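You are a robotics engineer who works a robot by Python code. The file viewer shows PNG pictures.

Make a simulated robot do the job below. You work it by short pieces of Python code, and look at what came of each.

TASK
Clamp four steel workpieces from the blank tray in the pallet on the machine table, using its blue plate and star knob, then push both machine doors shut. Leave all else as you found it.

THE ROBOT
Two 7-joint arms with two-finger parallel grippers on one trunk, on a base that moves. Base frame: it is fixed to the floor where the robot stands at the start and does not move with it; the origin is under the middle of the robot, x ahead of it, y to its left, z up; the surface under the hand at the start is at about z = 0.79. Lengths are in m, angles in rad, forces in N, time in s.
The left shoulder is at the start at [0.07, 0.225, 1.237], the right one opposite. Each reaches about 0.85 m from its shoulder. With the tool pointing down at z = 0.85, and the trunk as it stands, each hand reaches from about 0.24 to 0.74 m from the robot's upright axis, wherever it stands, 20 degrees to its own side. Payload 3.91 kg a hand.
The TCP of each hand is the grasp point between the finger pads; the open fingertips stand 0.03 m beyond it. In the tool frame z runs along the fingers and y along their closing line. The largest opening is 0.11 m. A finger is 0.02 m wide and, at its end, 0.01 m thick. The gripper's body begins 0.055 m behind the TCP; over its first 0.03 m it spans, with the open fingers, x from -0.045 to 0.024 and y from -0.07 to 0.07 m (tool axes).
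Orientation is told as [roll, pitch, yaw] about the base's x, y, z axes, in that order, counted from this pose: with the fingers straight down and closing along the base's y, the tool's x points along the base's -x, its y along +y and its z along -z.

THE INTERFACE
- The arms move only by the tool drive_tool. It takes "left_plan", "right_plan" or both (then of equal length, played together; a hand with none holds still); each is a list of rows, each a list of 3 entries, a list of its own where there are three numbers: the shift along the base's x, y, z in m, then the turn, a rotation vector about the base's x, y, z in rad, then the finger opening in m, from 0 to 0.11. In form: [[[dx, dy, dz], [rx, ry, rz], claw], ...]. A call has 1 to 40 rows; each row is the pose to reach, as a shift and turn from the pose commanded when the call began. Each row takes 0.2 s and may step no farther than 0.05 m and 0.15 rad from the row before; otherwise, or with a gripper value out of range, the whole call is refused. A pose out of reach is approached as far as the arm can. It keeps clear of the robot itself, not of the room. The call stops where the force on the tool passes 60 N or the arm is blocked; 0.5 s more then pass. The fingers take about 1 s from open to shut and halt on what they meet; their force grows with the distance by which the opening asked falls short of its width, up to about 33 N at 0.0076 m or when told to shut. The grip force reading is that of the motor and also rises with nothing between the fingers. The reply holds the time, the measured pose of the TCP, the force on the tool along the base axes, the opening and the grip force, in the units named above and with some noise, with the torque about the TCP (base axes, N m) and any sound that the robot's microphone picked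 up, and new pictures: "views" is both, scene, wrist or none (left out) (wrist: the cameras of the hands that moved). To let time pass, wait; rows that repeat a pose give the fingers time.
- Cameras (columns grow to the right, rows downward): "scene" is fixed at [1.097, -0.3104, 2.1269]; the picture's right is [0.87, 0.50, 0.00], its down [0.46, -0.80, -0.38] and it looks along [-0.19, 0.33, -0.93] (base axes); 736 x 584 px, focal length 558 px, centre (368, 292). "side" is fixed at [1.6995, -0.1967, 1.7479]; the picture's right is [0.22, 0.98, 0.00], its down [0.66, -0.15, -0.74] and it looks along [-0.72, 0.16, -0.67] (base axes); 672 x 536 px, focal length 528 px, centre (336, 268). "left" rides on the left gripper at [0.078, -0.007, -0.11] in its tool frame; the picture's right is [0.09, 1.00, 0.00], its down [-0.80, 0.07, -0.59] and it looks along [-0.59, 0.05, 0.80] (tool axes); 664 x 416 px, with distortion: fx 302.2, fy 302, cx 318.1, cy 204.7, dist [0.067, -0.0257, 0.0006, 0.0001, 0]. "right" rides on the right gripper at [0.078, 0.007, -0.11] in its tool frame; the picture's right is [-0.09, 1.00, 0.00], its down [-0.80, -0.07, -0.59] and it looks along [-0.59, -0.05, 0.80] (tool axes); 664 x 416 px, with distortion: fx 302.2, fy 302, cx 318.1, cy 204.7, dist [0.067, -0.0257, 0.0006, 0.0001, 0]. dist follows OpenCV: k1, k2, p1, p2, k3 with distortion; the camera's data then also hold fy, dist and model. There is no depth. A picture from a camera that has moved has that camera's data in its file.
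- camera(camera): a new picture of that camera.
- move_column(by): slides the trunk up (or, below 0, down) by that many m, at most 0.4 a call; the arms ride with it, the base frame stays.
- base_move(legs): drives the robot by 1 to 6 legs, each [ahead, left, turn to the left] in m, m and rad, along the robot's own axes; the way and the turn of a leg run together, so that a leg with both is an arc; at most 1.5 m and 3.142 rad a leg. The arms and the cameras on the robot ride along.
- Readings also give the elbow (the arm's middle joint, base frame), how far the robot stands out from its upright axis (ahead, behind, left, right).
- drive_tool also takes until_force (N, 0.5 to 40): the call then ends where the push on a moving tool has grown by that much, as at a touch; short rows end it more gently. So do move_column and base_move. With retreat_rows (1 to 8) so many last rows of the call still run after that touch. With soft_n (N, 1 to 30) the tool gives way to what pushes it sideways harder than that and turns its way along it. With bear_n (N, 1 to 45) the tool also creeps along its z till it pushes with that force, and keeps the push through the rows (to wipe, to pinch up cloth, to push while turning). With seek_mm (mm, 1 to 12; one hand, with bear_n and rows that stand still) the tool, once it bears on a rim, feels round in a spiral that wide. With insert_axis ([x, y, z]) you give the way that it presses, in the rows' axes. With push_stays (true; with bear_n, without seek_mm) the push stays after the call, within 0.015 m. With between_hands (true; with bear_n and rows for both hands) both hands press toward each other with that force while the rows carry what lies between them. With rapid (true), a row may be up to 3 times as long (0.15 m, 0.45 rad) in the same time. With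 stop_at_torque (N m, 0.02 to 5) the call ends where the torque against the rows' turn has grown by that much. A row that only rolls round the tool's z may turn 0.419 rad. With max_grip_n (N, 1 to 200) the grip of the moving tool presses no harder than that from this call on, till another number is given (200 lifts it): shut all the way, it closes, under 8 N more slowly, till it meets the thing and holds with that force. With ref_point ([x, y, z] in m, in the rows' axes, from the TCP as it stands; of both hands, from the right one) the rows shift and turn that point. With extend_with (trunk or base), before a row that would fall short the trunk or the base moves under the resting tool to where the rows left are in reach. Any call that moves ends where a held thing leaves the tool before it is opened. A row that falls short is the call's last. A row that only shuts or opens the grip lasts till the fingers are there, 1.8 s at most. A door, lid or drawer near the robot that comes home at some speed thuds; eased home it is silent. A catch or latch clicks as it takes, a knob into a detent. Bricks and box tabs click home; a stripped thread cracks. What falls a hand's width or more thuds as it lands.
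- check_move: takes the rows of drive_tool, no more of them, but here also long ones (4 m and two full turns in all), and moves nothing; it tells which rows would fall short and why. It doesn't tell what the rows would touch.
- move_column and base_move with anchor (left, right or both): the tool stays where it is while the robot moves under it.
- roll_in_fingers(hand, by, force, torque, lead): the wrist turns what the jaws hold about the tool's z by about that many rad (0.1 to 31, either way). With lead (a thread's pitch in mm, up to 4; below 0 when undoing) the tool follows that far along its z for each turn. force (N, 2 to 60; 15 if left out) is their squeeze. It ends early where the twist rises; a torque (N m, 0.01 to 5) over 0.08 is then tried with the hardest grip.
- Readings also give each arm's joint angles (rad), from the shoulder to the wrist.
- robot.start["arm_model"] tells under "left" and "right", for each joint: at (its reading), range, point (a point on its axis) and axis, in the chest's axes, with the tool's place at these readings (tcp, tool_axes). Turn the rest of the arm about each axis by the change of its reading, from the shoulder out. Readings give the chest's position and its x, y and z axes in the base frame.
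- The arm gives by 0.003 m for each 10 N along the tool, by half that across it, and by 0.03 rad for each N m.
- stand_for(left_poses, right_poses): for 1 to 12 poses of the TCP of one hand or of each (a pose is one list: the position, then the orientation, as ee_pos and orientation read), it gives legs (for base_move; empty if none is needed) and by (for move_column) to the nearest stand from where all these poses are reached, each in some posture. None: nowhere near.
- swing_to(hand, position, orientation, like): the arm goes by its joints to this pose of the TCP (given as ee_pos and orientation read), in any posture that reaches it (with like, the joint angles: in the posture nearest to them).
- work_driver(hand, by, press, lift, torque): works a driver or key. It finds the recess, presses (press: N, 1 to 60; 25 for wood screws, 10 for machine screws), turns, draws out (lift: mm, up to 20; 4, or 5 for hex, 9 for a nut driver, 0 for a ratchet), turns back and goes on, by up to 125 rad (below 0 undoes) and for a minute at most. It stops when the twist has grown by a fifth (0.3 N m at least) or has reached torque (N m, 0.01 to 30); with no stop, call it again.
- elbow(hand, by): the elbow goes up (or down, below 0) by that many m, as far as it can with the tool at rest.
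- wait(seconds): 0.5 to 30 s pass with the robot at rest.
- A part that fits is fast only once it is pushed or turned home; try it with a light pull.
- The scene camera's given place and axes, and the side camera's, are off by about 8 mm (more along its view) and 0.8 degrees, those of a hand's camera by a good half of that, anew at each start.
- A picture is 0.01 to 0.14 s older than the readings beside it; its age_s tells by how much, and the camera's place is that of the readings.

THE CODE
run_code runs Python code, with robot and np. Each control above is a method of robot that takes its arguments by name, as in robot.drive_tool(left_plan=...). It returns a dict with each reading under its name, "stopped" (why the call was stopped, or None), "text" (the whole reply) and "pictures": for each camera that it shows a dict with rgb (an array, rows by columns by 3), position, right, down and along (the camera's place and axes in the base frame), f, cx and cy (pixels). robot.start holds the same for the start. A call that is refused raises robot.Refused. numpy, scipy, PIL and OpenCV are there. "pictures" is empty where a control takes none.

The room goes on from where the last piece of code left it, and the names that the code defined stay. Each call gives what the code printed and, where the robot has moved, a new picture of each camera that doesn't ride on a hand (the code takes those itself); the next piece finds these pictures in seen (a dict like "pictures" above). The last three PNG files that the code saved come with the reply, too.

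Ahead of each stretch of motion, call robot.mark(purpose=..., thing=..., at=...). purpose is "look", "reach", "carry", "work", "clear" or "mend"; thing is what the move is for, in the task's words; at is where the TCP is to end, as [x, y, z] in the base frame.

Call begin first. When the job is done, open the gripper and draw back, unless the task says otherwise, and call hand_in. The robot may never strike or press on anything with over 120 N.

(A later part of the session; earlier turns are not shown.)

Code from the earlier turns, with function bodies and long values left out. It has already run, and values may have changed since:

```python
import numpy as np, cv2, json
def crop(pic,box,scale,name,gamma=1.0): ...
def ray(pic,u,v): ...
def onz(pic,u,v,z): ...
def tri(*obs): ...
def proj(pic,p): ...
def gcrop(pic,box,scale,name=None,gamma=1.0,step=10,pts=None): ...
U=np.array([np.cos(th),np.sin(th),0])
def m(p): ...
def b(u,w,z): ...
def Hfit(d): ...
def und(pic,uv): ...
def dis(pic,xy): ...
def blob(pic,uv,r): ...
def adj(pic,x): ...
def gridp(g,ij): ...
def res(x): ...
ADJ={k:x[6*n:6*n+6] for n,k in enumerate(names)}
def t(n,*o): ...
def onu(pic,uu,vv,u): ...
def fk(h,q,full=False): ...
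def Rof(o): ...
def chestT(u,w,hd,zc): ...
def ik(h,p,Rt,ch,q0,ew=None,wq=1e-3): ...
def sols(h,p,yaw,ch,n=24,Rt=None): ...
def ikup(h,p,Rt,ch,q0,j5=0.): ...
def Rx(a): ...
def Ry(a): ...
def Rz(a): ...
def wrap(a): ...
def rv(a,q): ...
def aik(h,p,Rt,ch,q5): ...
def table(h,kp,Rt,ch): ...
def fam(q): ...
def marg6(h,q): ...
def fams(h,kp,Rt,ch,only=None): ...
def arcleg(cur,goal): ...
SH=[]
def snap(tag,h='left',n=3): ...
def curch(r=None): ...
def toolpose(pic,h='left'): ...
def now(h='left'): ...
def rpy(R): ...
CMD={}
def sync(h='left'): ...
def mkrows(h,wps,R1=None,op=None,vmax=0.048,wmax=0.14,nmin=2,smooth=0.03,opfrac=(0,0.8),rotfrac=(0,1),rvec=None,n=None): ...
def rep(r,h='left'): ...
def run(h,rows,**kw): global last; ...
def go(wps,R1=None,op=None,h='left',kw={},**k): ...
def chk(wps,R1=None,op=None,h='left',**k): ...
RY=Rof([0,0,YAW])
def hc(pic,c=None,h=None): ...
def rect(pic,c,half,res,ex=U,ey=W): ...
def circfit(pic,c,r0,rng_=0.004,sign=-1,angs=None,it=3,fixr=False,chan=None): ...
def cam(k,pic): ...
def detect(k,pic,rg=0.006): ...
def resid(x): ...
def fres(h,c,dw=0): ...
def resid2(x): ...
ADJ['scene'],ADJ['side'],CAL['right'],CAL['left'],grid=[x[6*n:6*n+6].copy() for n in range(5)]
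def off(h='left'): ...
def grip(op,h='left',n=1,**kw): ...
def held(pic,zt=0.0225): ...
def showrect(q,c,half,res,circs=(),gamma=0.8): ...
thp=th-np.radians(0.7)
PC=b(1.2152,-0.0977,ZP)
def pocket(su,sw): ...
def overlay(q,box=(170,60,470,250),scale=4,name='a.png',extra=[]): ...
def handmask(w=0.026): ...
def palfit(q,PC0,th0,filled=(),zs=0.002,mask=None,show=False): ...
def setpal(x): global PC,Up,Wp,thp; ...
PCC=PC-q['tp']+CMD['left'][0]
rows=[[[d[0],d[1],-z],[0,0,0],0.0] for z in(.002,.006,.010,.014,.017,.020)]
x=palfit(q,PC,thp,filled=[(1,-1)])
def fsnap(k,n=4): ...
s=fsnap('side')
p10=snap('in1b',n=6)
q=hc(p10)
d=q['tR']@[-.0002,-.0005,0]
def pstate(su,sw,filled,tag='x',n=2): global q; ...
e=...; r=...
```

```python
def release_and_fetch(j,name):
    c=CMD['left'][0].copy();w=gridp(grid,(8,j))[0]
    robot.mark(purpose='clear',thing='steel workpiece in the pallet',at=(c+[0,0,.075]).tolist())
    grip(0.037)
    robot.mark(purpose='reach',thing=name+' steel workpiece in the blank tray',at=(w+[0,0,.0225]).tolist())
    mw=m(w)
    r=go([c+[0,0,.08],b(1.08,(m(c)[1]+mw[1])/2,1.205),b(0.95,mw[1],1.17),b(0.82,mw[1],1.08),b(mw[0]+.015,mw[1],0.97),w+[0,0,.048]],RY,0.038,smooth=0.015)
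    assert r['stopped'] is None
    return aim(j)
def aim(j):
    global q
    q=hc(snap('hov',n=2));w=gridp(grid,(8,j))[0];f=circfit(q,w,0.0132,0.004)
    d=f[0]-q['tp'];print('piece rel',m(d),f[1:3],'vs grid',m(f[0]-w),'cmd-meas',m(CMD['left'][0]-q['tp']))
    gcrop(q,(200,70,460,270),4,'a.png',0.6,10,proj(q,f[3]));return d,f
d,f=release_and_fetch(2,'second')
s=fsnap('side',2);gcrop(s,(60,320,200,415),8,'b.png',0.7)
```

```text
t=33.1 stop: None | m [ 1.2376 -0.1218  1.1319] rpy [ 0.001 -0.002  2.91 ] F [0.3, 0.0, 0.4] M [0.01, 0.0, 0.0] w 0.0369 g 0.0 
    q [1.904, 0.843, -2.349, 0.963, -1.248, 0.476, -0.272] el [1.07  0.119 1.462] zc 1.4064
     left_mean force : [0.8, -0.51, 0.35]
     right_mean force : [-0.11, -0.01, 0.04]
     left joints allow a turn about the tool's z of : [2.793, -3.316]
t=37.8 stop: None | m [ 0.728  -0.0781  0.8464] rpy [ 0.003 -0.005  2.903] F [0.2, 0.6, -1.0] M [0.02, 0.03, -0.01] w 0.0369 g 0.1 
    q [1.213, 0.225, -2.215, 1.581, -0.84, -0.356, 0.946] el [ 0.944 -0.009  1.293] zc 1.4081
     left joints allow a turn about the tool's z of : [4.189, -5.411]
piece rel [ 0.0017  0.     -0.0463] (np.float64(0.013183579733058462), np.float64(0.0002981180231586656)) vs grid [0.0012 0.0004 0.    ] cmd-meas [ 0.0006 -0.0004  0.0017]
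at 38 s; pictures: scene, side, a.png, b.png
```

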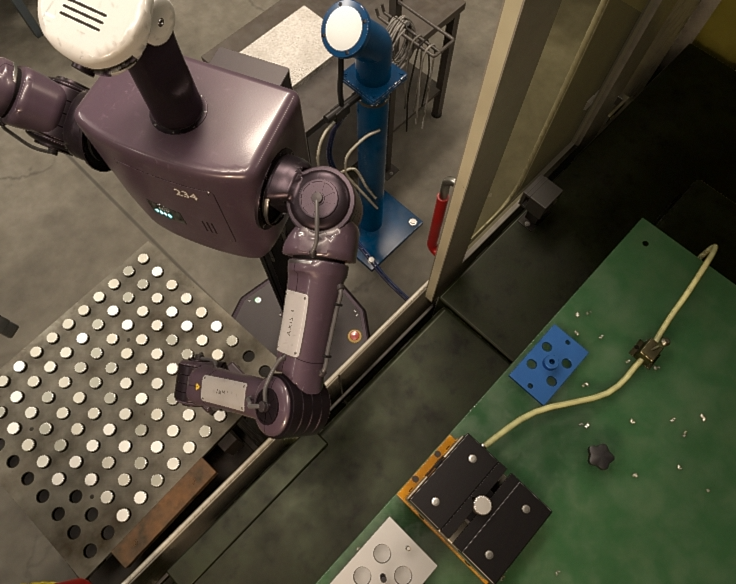

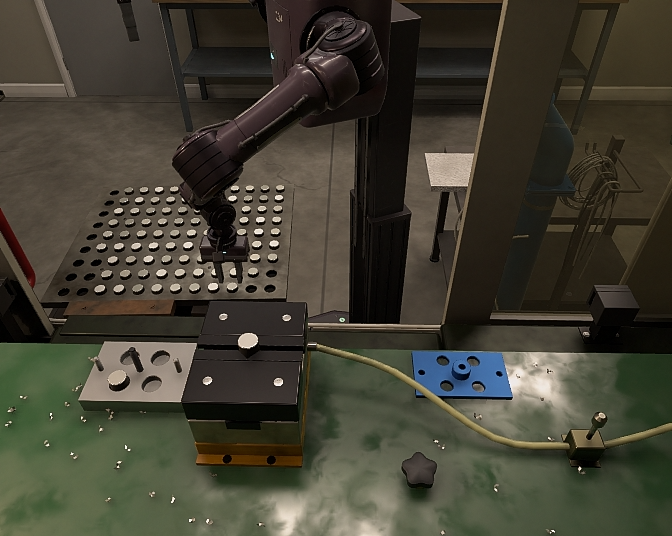

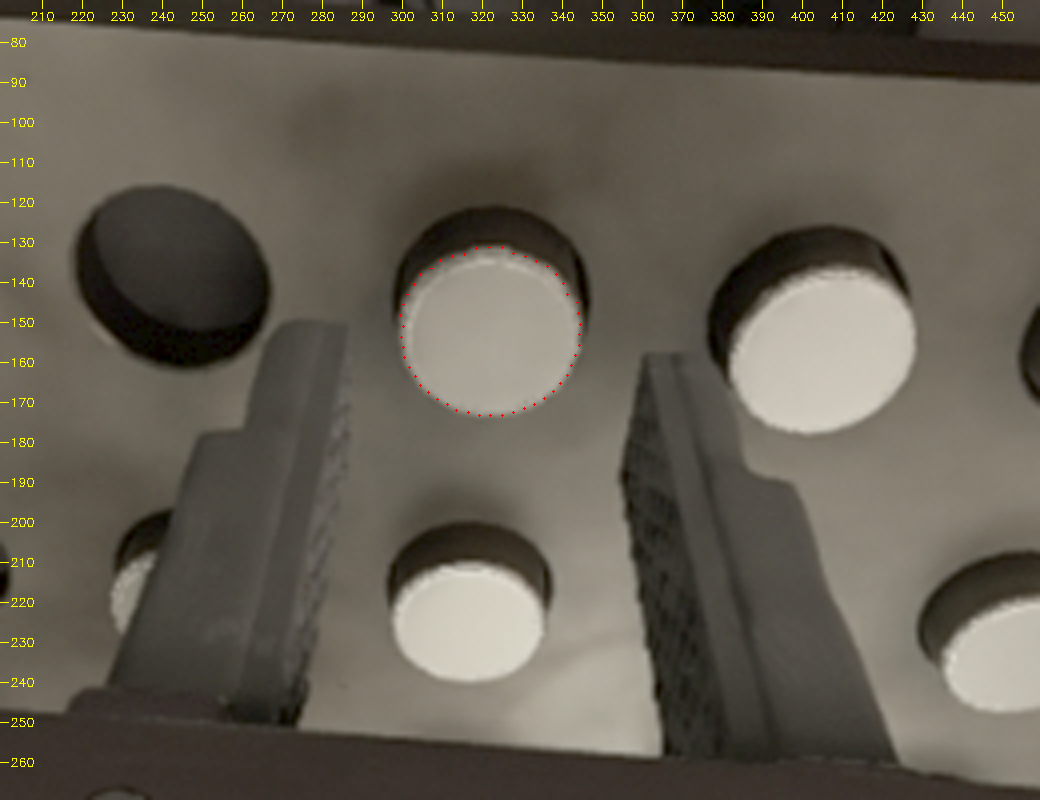

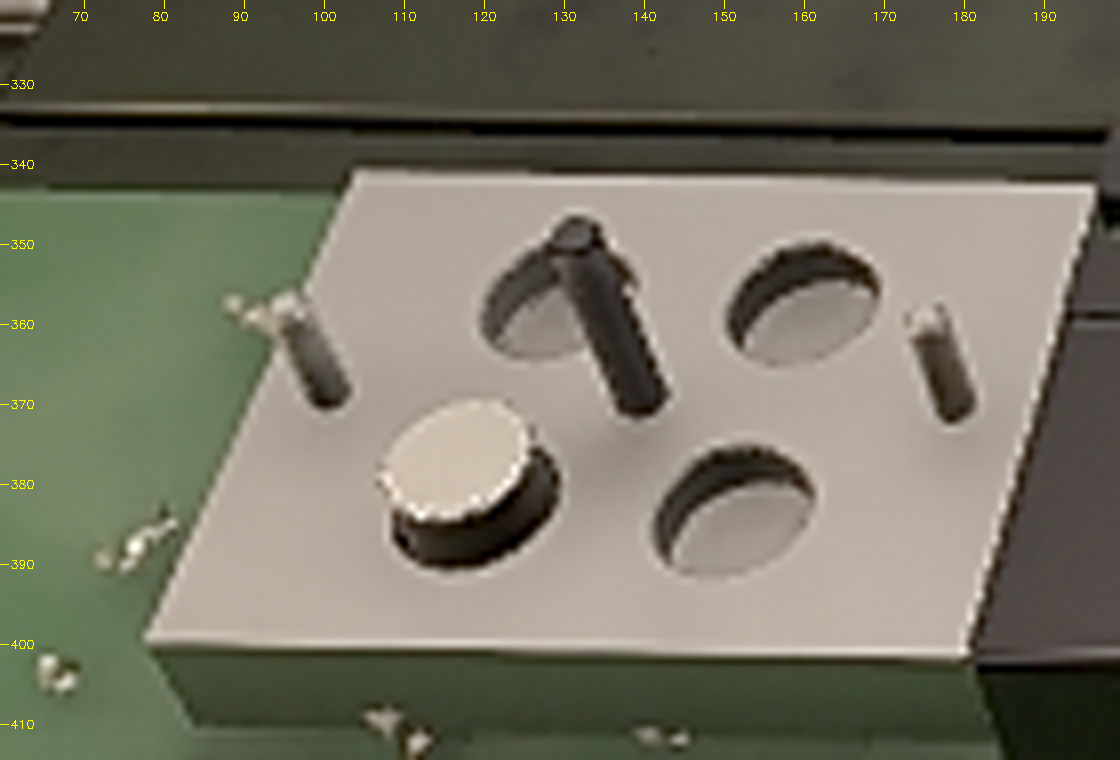

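```python
PCN=b(1.2155,-0.0966,1.0953);THN=np.radians(-14.45)
def pick_and_carry(d,su,sw,name):
    global HP
    dz=(CMD['left'][0][2]-q['tp'][2])/2
    sh=d+[0,0,.0225-dz]-U*(0.0006+0.45*dz)
    r=go([CMD['left'][0]+sh],vmax=0.013);assert r['stopped'] is None
    r=grip(0.0);assert 0.024<r['left_width']<0.028
    HP=held(snap('grip',n=2));print('held',HP)
    setpal(np.r_[PCN,THN]);tg=pocket(su,sw)+[0,0,.053]+RY@[-HP[0][0]+.0006,.0006,0];mt=m(tg);c=CMD['left'][0].copy();mc=m(c)
    robot.mark(purpose='carry',thing=name+' steel workpiece to its pallet pocket',at=(tg-[0,0,.016]).tolist())
    zt=1.205 if su>0 else 1.19
    r=go([c+[0,0,.09],b(0.79,(mc[1]+mt[1])/2,1.04),b(0.97,mt[1]-.01,zt-.01),b(mt[0],mt[1],zt),tg],RY,smooth=0.012);assert r['stopped'] is None
pick_and_carry(d,-1,-1,'second')
e=pstate(-1,-1,[(1,-1)]);print(held(SH[-1]));_=overlay(q,(110,20,470,260))
```

```text
t=38.7 stop: None | m [ 0.7271 -0.0777  0.8221] rpy [-0.    -0.006  2.902] F [0.3, -0.6, -0.3] M [-0.03, 0.0, 0.02] w 0.0369 g 0.1 
    q [1.148, 0.211, -2.208, 1.496, -0.812, -0.361, 0.887] el [ 0.937 -0.004  1.276] zc 1.4057
     left joints allow a turn about the tool's z of : [4.189, -5.236]
t=39.4 stop: None | m [ 0.7289 -0.0782  0.8237] rpy [-0.003 -0.006  2.901] F [0.1, -0.3, 0.1] M [0.06, 0.0, 0.0] w 0.0255 g 32.8 
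    q [1.15, 0.213, -2.208, 1.496, -0.813, -0.358, 0.887] el [ 0.936 -0.004  1.277] zc 1.4058
     left_mean force : [0.39, 0.17, -0.19]
     right_mean force : [0.21, 0.08, -0.11]
     left joints allow a turn about the tool's z of : [4.189, -5.236]
held (array([ 0.0012, -0.0001,  0.0225]), np.float64(0.013006979671776858), np.float64(0.00033511337711319695))
t=44.0 stop: None | m [ 1.1888 -0.1214  1.1481] rpy [-0.002 -0.006  2.902] F [0.1, -0.4, -1.4] M [0.01, -0.04, -0.02] w 0.0255 g 33.1 
    q [2.026, 0.911, -2.354, 1.223, -1.271, 0.4, -0.127] el [1.071 0.145 1.48 ] zc 1.4067
     left joints allow a turn about the tool's z of : [2.967, -3.142]
palfit [ 1.2155 -0.0977  1.0964] th -14.49 n 110 res 0.33 mm
pocket in tool [ 0.0027 -0.      0.0516]
(array([ 0.001 , -0.0004,  0.0225]), np.float64(0.013047736761690309), np.float64(0.0009020469053018737))
at 44 s; pictures: scene, side, a.png
```

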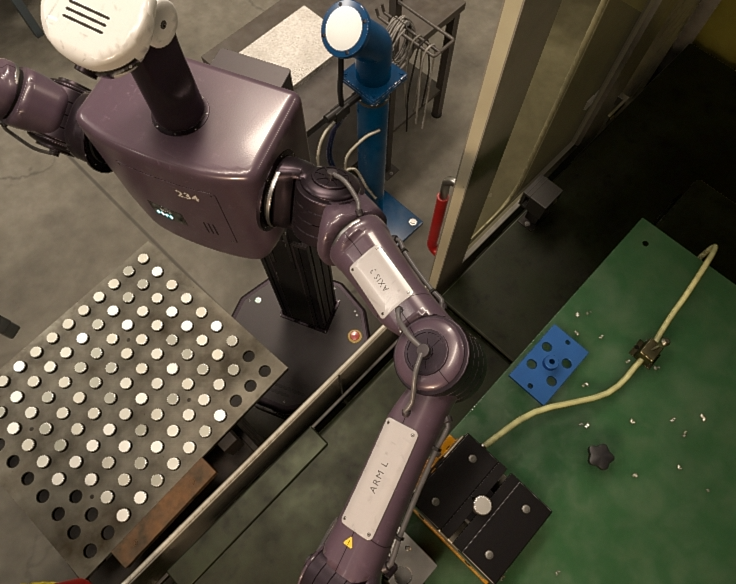

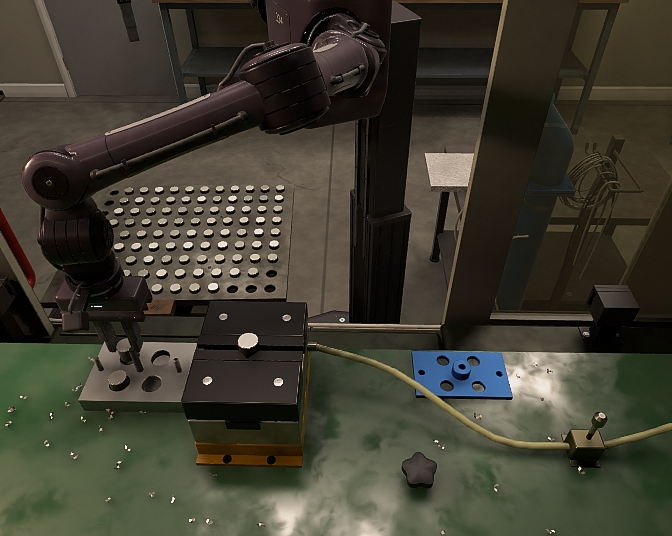

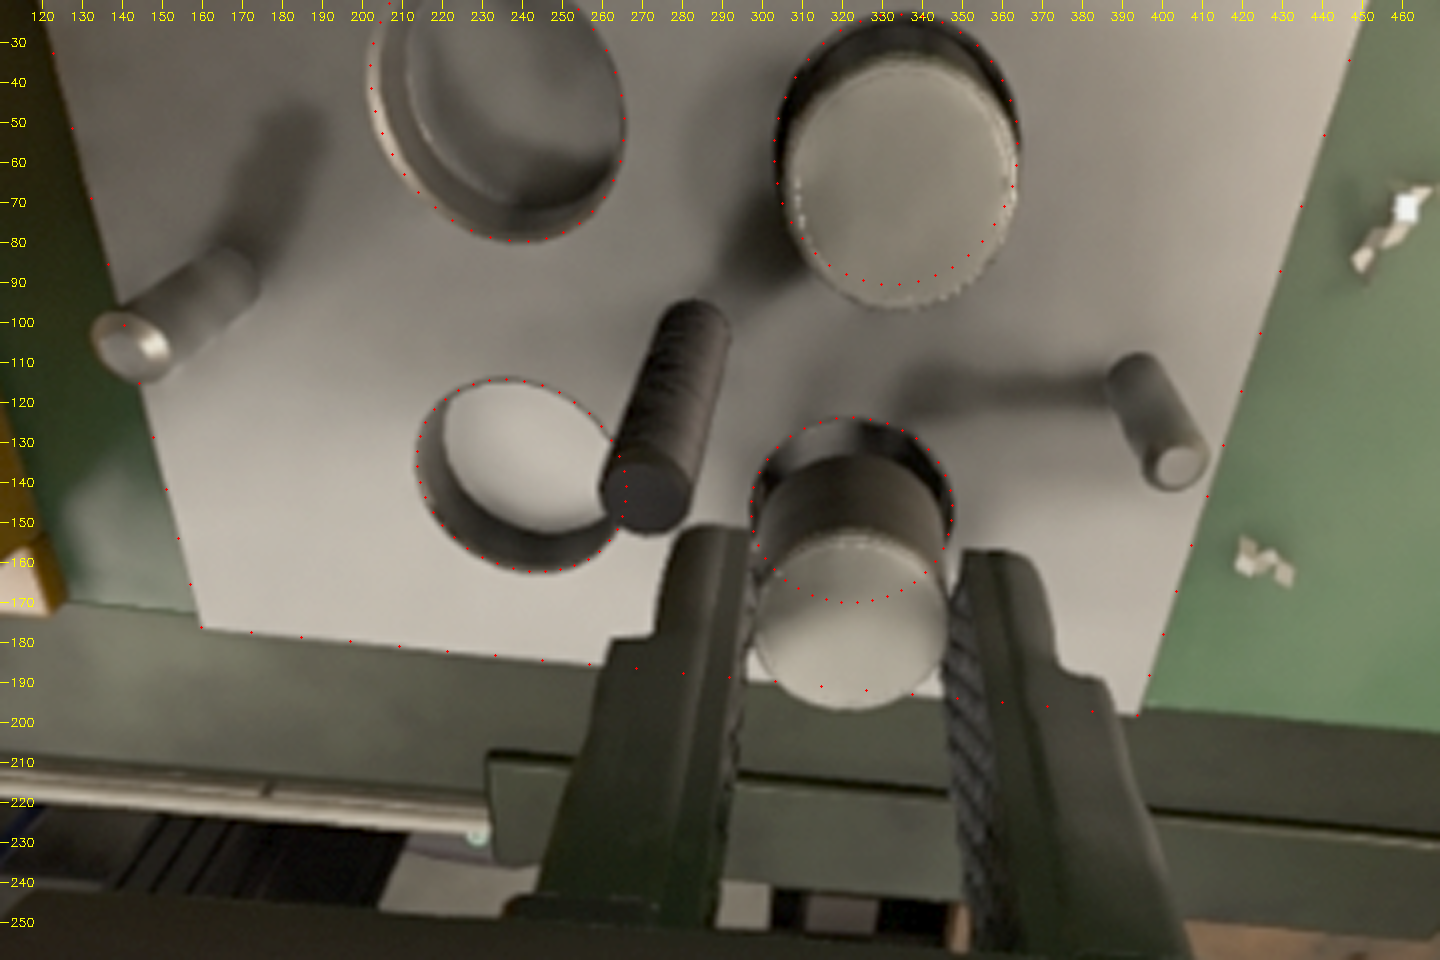

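```python
def insert(e,su,sw,filled):
    d=q['tR']@np.r_[e[:2]-HP[0][:2]-[-.0005,-.0005],0];H=e[2]-0.0372
    zs=list(np.linspace(.0005,H,6))+[H+.003,H+.006]
    r=run('left',[[[d[0],d[1],-z],[0,0,0],0.0] for z in zs],until_force=12)
    return pstate(su,sw,filled)
e=insert(e,-1,-1,[(1,-1),(-1,-1)]);_=overlay(q,(110,20,470,260))
```

```text
t=46.5 stop: stopped in row 8 (left hand): the force on the tool changed by as much as was asked; the commanded pose now lies on the row's line, as far along as the tool got | m [ 1.1917 -0.1231  1.1335] rpy [-0.003 -0.007  2.904] F [0.0, 1.7, -0.2] M [0.08, 0.0, -0.03] w 0.0255 g 33.2 
    q [1.983, 0.901, -2.349, 1.196, -1.241, 0.4, -0.129] el [1.07  0.141 1.474] zc 1.4062
     left joints allow a turn about the tool's z of : [2.967, -3.142]
     stopped in row 8 (left hand) : the force on the tool changed by as much as was asked; the commanded pose now lies on the row's line, as far along as the tool got
palfit [ 1.2161 -0.0983  1.0964] th -14.35 n 104 res 0.35 mm
pocket in tool [ 0.0004 -0.0009  0.0371]
at 47 s; pictures: scene, side, a.png
```

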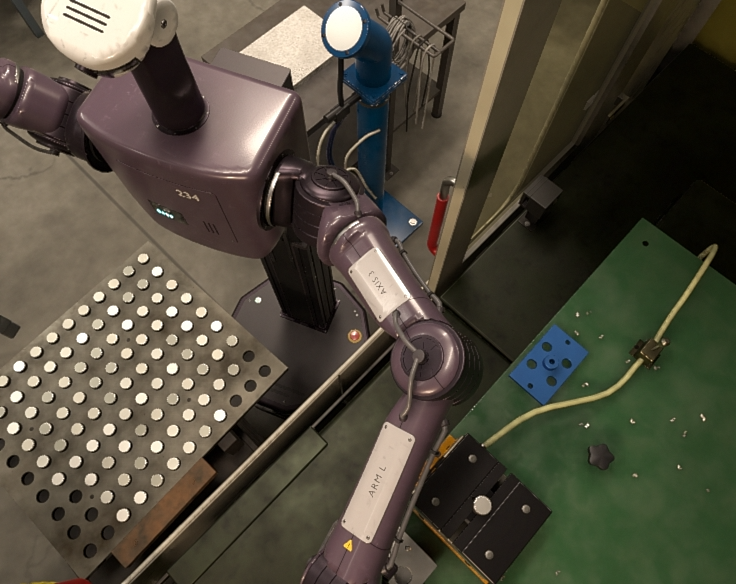

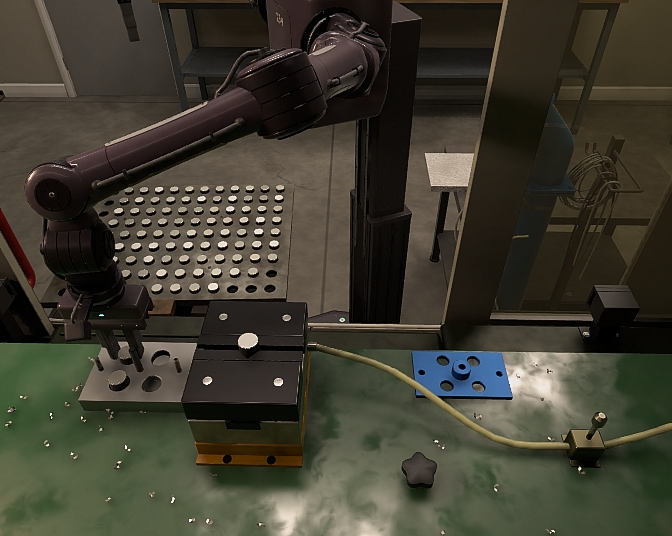

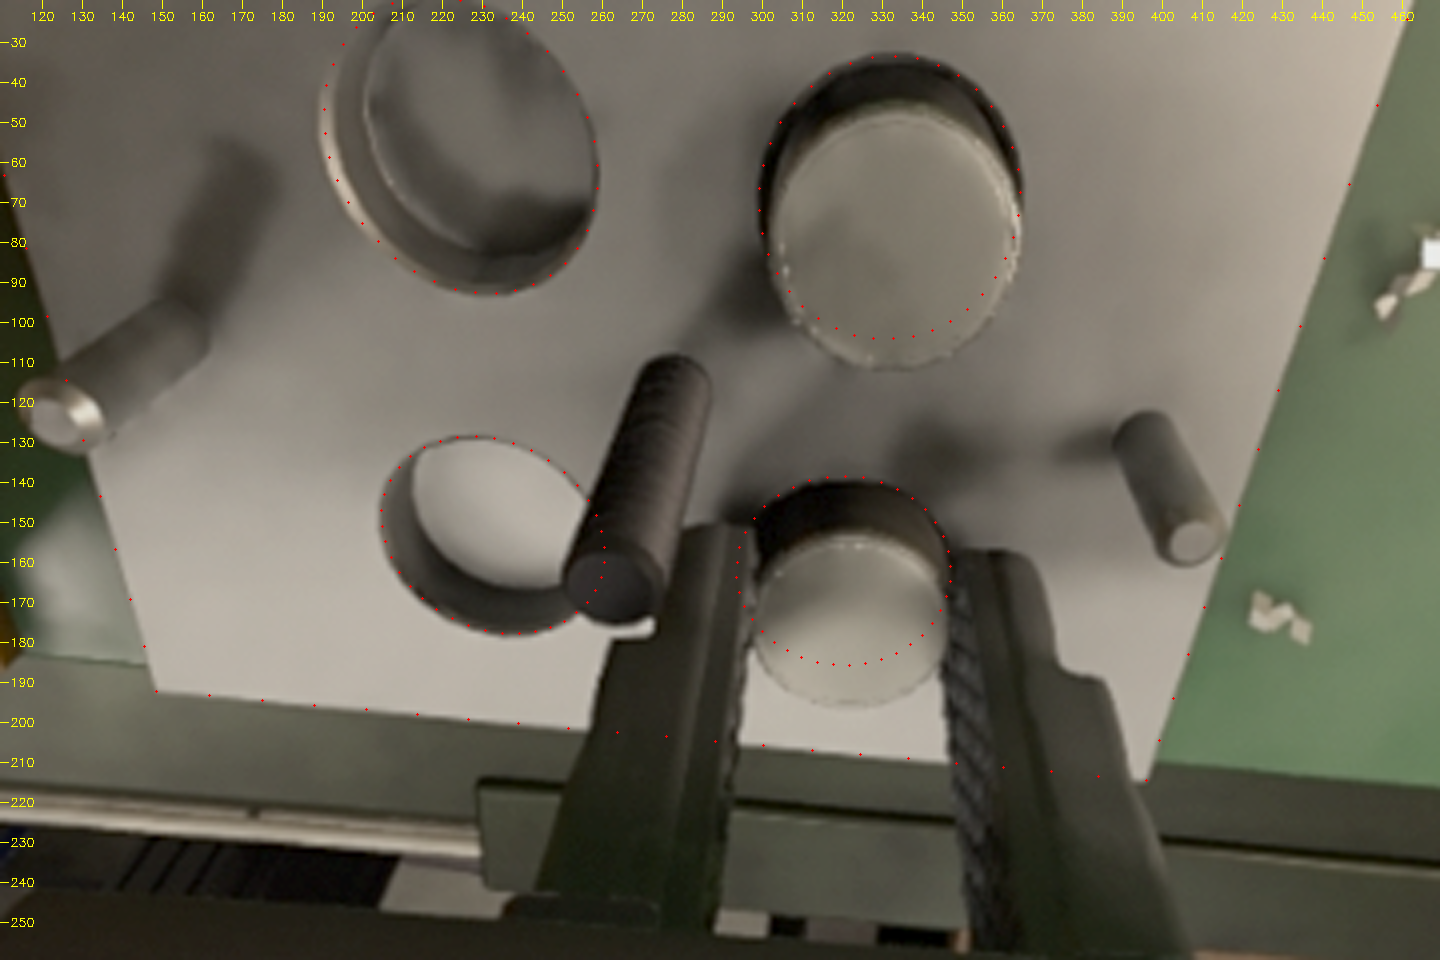

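```python
d,f=release_and_fetch(3,'third')
assert np.linalg.norm(d[:2])<0.004 and f[2]<0.0006
PCN=b(1.2157,-0.0972,1.0957)
pick_and_carry(d,1,1,'third')
e=pstate(1,1,[(1,-1),(-1,-1)]);print(held(SH[-1]));_=overlay(q,(130,40,530,270),3)
```

```text
t=48.1 stop: None | m [ 1.1916 -0.1206  1.1332] rpy [-0.003 -0.009  2.901] F [-0.7, -0.1, -0.1] M [0.0, 0.0, 0.0] w 0.0367 g 0.1 
    q [1.983, 0.904, -2.347, 1.199, -1.241, 0.398, -0.129] el [1.07  0.141 1.474] zc 1.4068
     left_mean force : [0.0, 0.64, 0.69]
     right_mean force : [0.02, -0.26, -0.18]
     left joints allow a turn about the tool's z of : [2.967, -3.142]
t=52.5 stop: None | m [ 0.7283 -0.1259  0.8473] rpy [-0.001  0.002  2.902] F [-0.7, 0.1, 0.0] M [0.0, -0.01, 0.0] w 0.0367 g 0.0 
    q [1.244, 0.134, -2.213, 1.424, -0.853, -0.232, 0.923] el [ 0.922 -0.024  1.3  ] zc 1.407
     left joints allow a turn about the tool's z of : [4.189, -5.236]
piece rel [ 0.0026 -0.0008 -0.0471] (np.float64(0.013123158729384084), np.float64(0.00027431553731615643)) vs grid [0.0009 0.0002 0.    ] cmd-meas [ 0.0017 -0.001   0.0009]
t=53.4 stop: None | m [ 0.7316 -0.1269  0.8218] rpy [-0.002  0.004  2.9  ] F [0.3, 1.0, 1.2] M [-0.01, 0.04, 0.01] w 0.0367 g 0.1 
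    q [1.155, 0.136, -2.178, 1.325, -0.84, -0.257, 0.833] el [ 0.916 -0.013  1.28 ] zc 1.4069
     left joints allow a turn about the tool's z of : [4.014, -5.061]
t=54.1 stop: None | m [ 0.7313 -0.1272  0.8219] rpy [-0.003  0.004  2.9  ] F [-0.2, 0.4, 2.0] M [0.04, -0.01, -0.02] w 0.0255 g 32.8 
    q [1.154, 0.134, -2.178, 1.321, -0.841, -0.253, 0.831] el [ 0.918 -0.015  1.278] zc 1.407
     left_mean force : [0.12, 0.08, 0.73]
     right_mean force : [0.11, 0.14, 0.05]
     left joints allow a turn about the tool's z of : [4.014, -5.061]
held (array([-0.0001, -0.    ,  0.0225]), np.float64(0.013085968050737477), np.float64(0.0003045511737983487))
t=58.8 stop: None | m [ 1.2396 -0.0724  1.1465] rpy [0.002 0.    2.902] F [0.2, 0.2, -1.2] M [0.02, -0.03, 0.0] w 0.0255 g 32.4 
    q [2.03, 1.019, -2.349, 1.141, -1.312, 0.367, -0.314] el [1.08  0.173 1.469] zc 1.4067
     left joints allow a turn about the tool's z of : [2.618, -3.316]
palfit [ 1.2145 -0.0973  1.0951] th -14.39 n 66 res 0.10 mm
pocket in tool [-0.0008  0.001   0.0514]
(array([0.    , 0.0001, 0.0225]), np.float64(0.012582225642115372), np.float64(0.0003602882457335965))
at 59 s; pictures: scene, side, a.png
```

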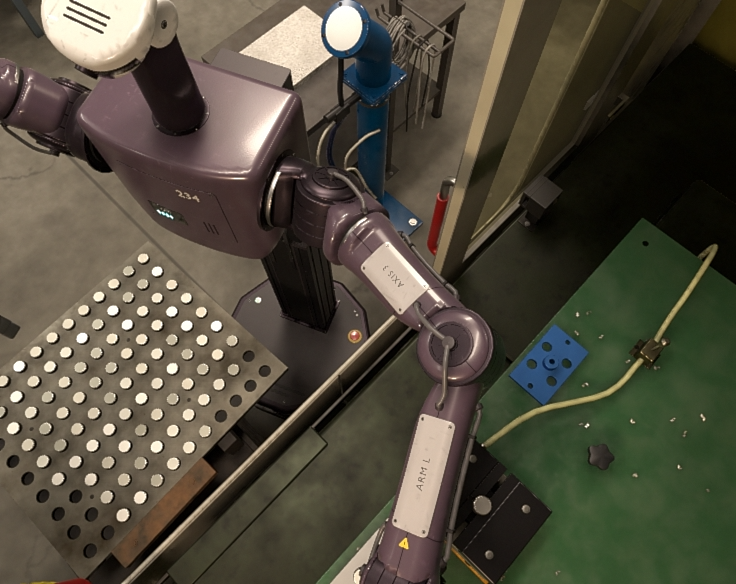

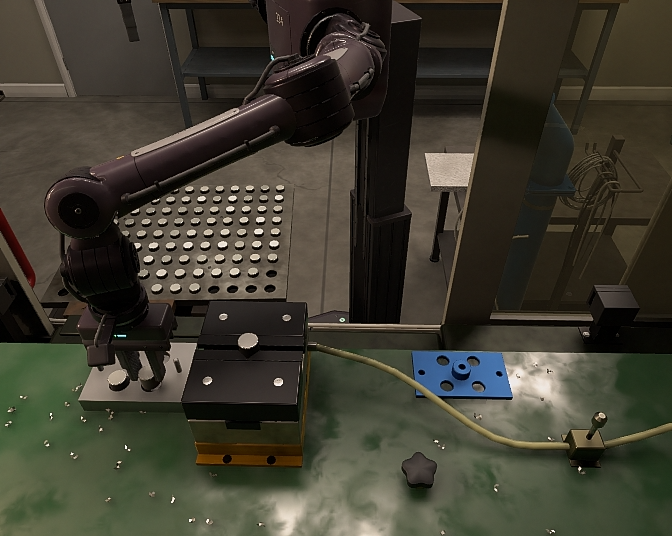

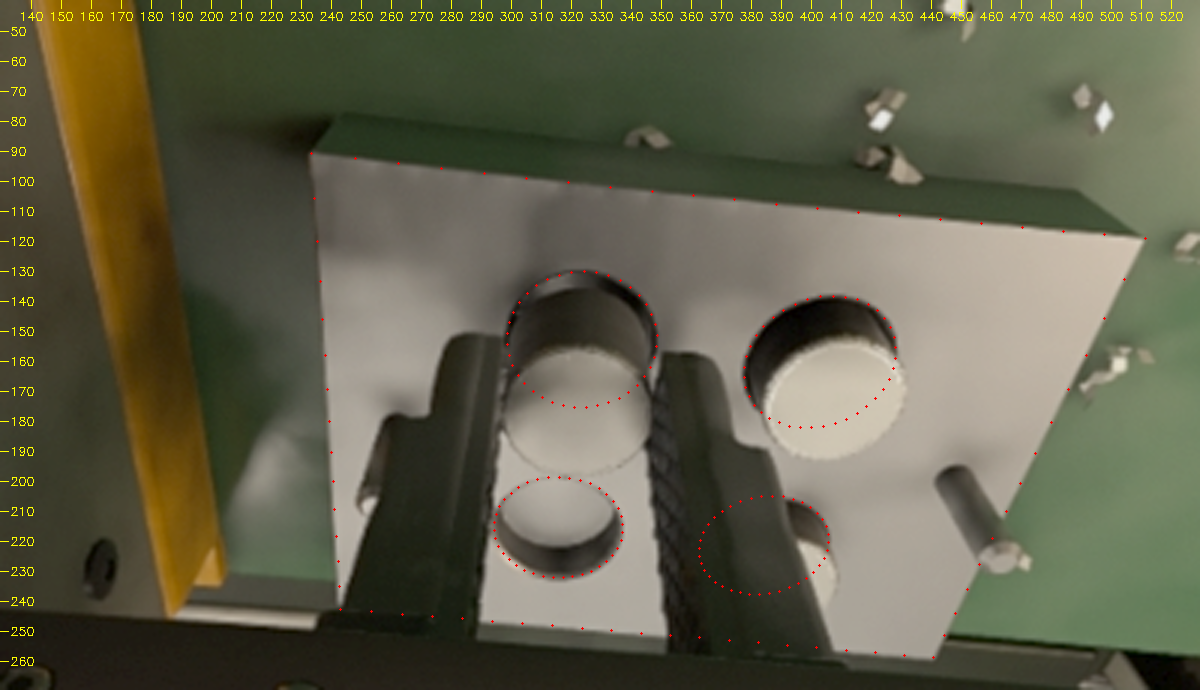

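```python
e=insert(e-[0,0.0002,0],1,1,[(1,-1),(-1,-1),(1,1)]);_=overlay(q,(130,40,530,270),3,'b.png')
assert e[2]<0.0385
d,f=release_and_fetch(4,'fourth')
assert np.linalg.norm(d[:2])<0.004 and f[2]<0.0006
PCN=b(1.2154,-0.0974,1.0955)
pick_and_carry(d,-1,1,'fourth')
e=pstate(-1,1,[(1,-1),(-1,-1),(1,1)]);print(held(SH[-1]));_=overlay(q,(170,0,570,260),3)
```

```text
t=60.7 stop: None | m [ 1.2391 -0.0732  1.133 ] rpy [0.002 0.003 2.903] F [3.0, 0.0, 7.5] M [0.09, -0.08, -0.01] w 0.0255 g 33.2 
    q [1.984, 1.012, -2.34, 1.131, -1.276, 0.361, -0.3] el [1.083 0.17  1.462] zc 1.4069
     left joints allow a turn about the tool's z of : [2.793, -3.316]
palfit [ 1.2147 -0.0967  1.0963] th -14.40 n 63 res 0.11 mm
pocket in tool [-0.0003 -0.0004  0.0366]
t=62.7 stop: None | m [ 1.2388 -0.0752  1.1322] rpy [-0.002 -0.     2.902] F [-0.9, 0.3, 0.8] M [0.02, 0.0, -0.04] w 0.0369 g 0.0 
    q [1.984, 1.009, -2.34, 1.126, -1.285, 0.368, -0.305] el [1.083 0.169 1.467] zc 1.4066
     left_mean force : [0.84, 0.48, -0.07]
     right_mean force : [0.2, 0.16, 0.0]
     left joints allow a turn about the tool's z of : [2.793, -3.316]
t=67.6 stop: None | m [ 0.7316 -0.175   0.8472] rpy [-0.001  0.001  2.903] F [-0.3, -0.6, 0.8] M [0.02, -0.02, -0.01] w 0.0369 g 0.2 
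    q [1.232, 0.065, -2.171, 1.234, -0.885, -0.134, 0.838] el [ 0.902 -0.032  1.296] zc 1.4063
     left joints allow a turn about the tool's z of : [4.014, -4.887]
piece rel [ 0.0036 -0.0008 -0.0471] (np.float64(0.013171880641140487), np.float64(0.0002774808910905899)) vs grid [ 0.0037 -0.0004  0.    ] cmd-meas [-0.0002 -0.0004  0.0009]
t=68.5 stop: None | m [ 0.7345 -0.1748  0.8219] rpy [-0.002  0.     2.902] F [0.3, -0.5, -0.4] M [0.02, 0.03, 0.0] w 0.0369 g 0.0 
    q [1.143, 0.058, -2.133, 1.122, -0.874, -0.157, 0.744] el [ 0.896 -0.022  1.271] zc 1.4058
     left joints allow a turn about the tool's z of : [4.014, -4.712]
t=69.2 stop: None | m [ 0.7341 -0.1746  0.8221] rpy [-0.003  0.001  2.901] F [-0.1, -0.8, -0.6] M [0.0, -0.03, -0.03] w 0.0259 g 33.3 
    q [1.145, 0.056, -2.133, 1.122, -0.876, -0.155, 0.745] el [ 0.894 -0.023  1.274] zc 1.4059
     left_mean force : [-0.25, 0.09, -0.1]
     right_mean force : [-0.26, -0.01, 0.12]
     left joints allow a turn about the tool's z of : [4.014, -4.712]
held (array([-0.0003, -0.0001,  0.0225]), np.float64(0.013217559086140453), np.float64(0.00024422881115309834))
t=73.8 stop: None | m [ 1.1917 -0.0719  1.1472] rpy [-0.     0.001  2.902] F [0.2, 0.0, -1.7] M [-0.01, -0.02, -0.01] w 0.0259 g 32.9 
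    q [2.054, 1.108, -2.262, 1.368, -1.361, 0.253, -0.178] el [1.085 0.2   1.462] zc 1.4072
     left joints allow a turn about the tool's z of : [2.793, -3.142]
palfit [ 1.2151 -0.0968  1.0966] th -14.52 n 76 res 0.24 mm
pocket in tool [-0.0003  0.0005  0.0506]
(array([-0.0005, -0.001 ,  0.0225]), np.float64(0.013450651825970137), np.float64(0.000754903916571551))
at 74 s; pictures: scene, side, b.png, a.png
```

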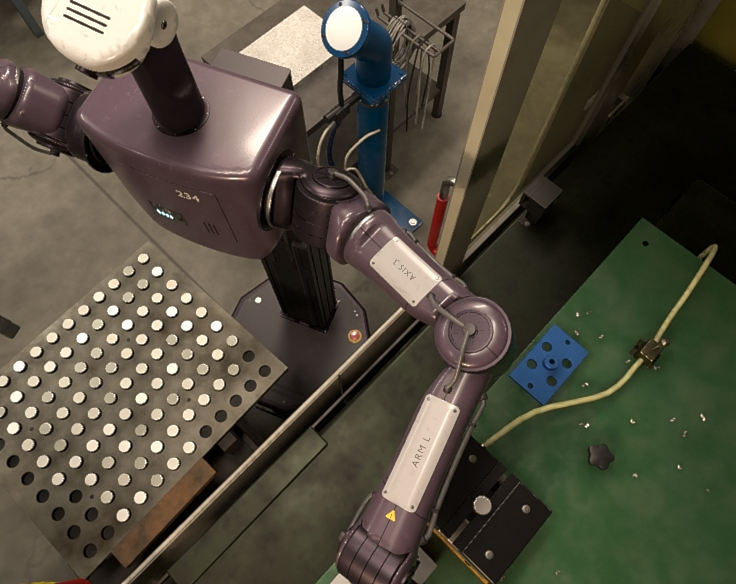

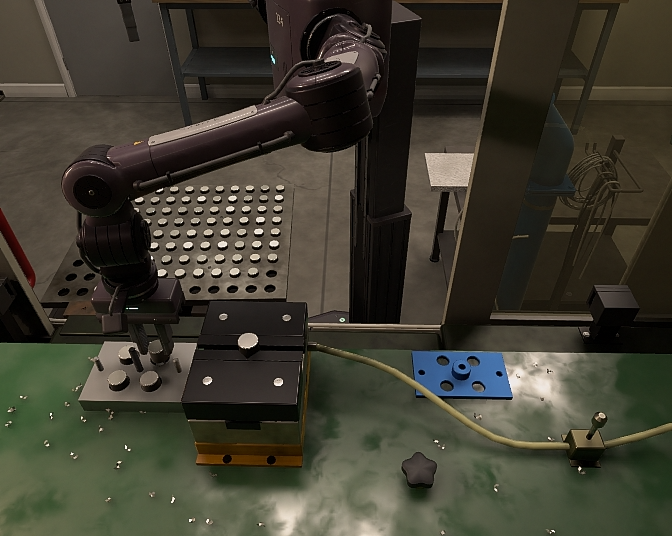

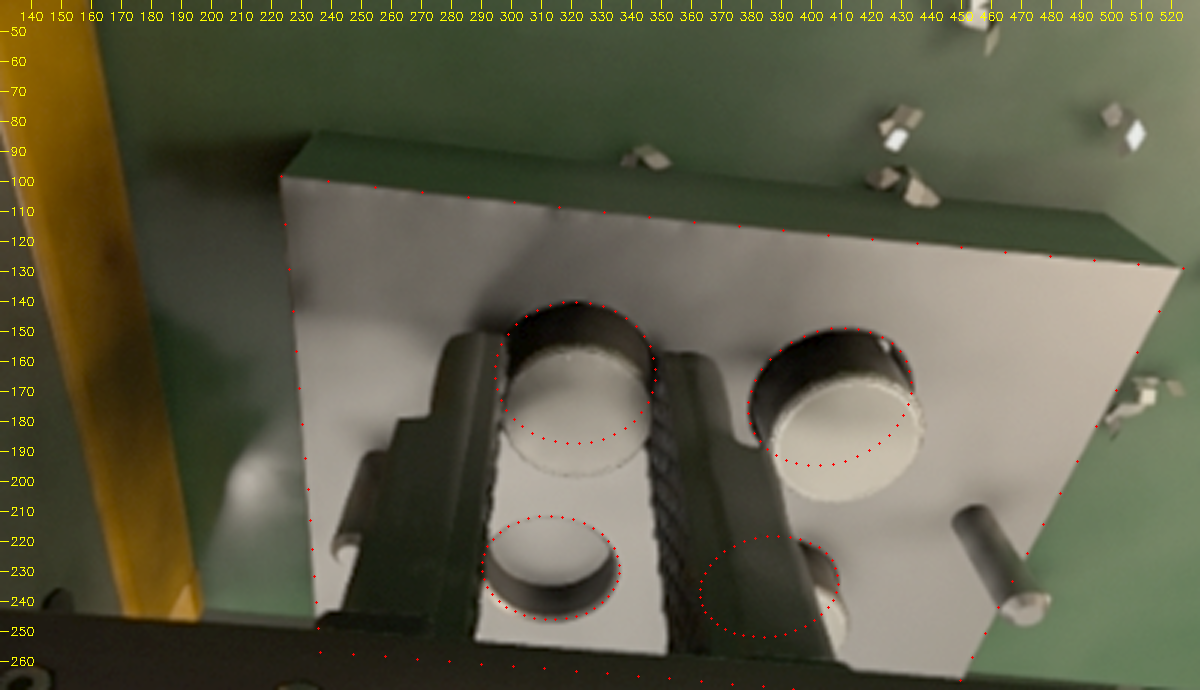

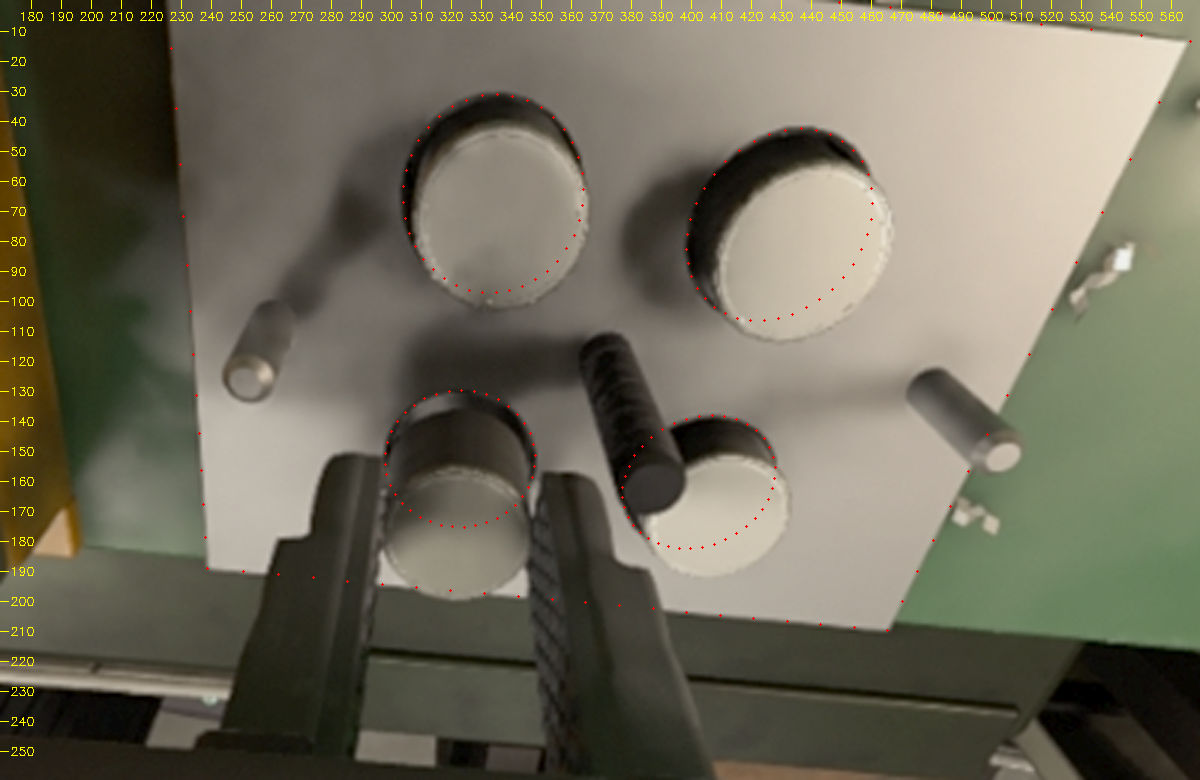

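```python
ALL=[(1,-1),(-1,-1),(1,1),(-1,1)]
e=insert(e+[0.0001,-0.0001,0],-1,1,ALL);_=overlay(q,(170,0,570,260),3)
for su,sw in ALL[:3]:
    o=[]
    for hh in (.013,.015,.017):
        c=pocket(su,sw)+[0,0,hh];f=circfit(q,c,0.0132,0.002);o.append((hh,np.round(m(f[0]-c)[:2]*1e3,1),round(f[1]*1e3,2)))
    print(su,sw,o)
c=CMD['left'][0]
chk([c+[0,0,.13],b(1.2,0.1,1.29),b(1.2,0.39,1.25),b(1.2,0.39,1.11)],RY,0.05)
chk([c+[0,0,.14]],RY,0.05)
```

```text
t=75.6 stop: None | m [ 1.1925 -0.0726  1.1316] rpy [-0.002  0.002  2.903] F [1.8, 1.1, 8.9] M [0.16, -0.1, -0.02] w 0.0259 g 32.9 
    q [2.009, 1.096, -2.26, 1.349, -1.323, 0.25, -0.173] el [1.086 0.19  1.457] zc 1.407
     left joints allow a turn about the tool's z of : [2.793, -3.142]
palfit [ 1.2155 -0.0963  1.0953] th -14.48 n 79 res 0.23 mm
pocket in tool [-0.0007 -0.0006  0.0363]
1 -1 [(0.013, array([-0.6, -0.5]), np.float64(12.83)), (0.015, array([-0.1,  0.3]), np.float64(12.64)), (0.017, array([0.5, 1.2]), np.float64(12.46))]
-1 -1 [(0.013, array([ 0. , -0.9]), np.float64(12.99)), (0.015, array([ 1.3, -0. ]), np.float64(12.82)), (0.017, array([2.4, 0.8]), np.float64(12.59))]
1 1 [(0.013, array([-0.3, -1.1]), np.float64(12.89)), (0.015, array([ 0.2, -1. ]), np.float64(12.7)), (0.017, array([ 0.8, -0.8]), np.float64(12.51))]
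left hand would fall short: row 4, 5, 6, 7, 8, 9, 10, 11, 12, 13, 14, 15, 16, 17 (row 4: joint 3, 5 at its end (1 is at the shoulder); short by 0.021 m and 0.0 rad; another posture of the arm reaches the last pose; with extend_with the robot looks for a place from which the rows are in reach)
every row is in reach
at 77 s; pictures: scene, side, a.png
```

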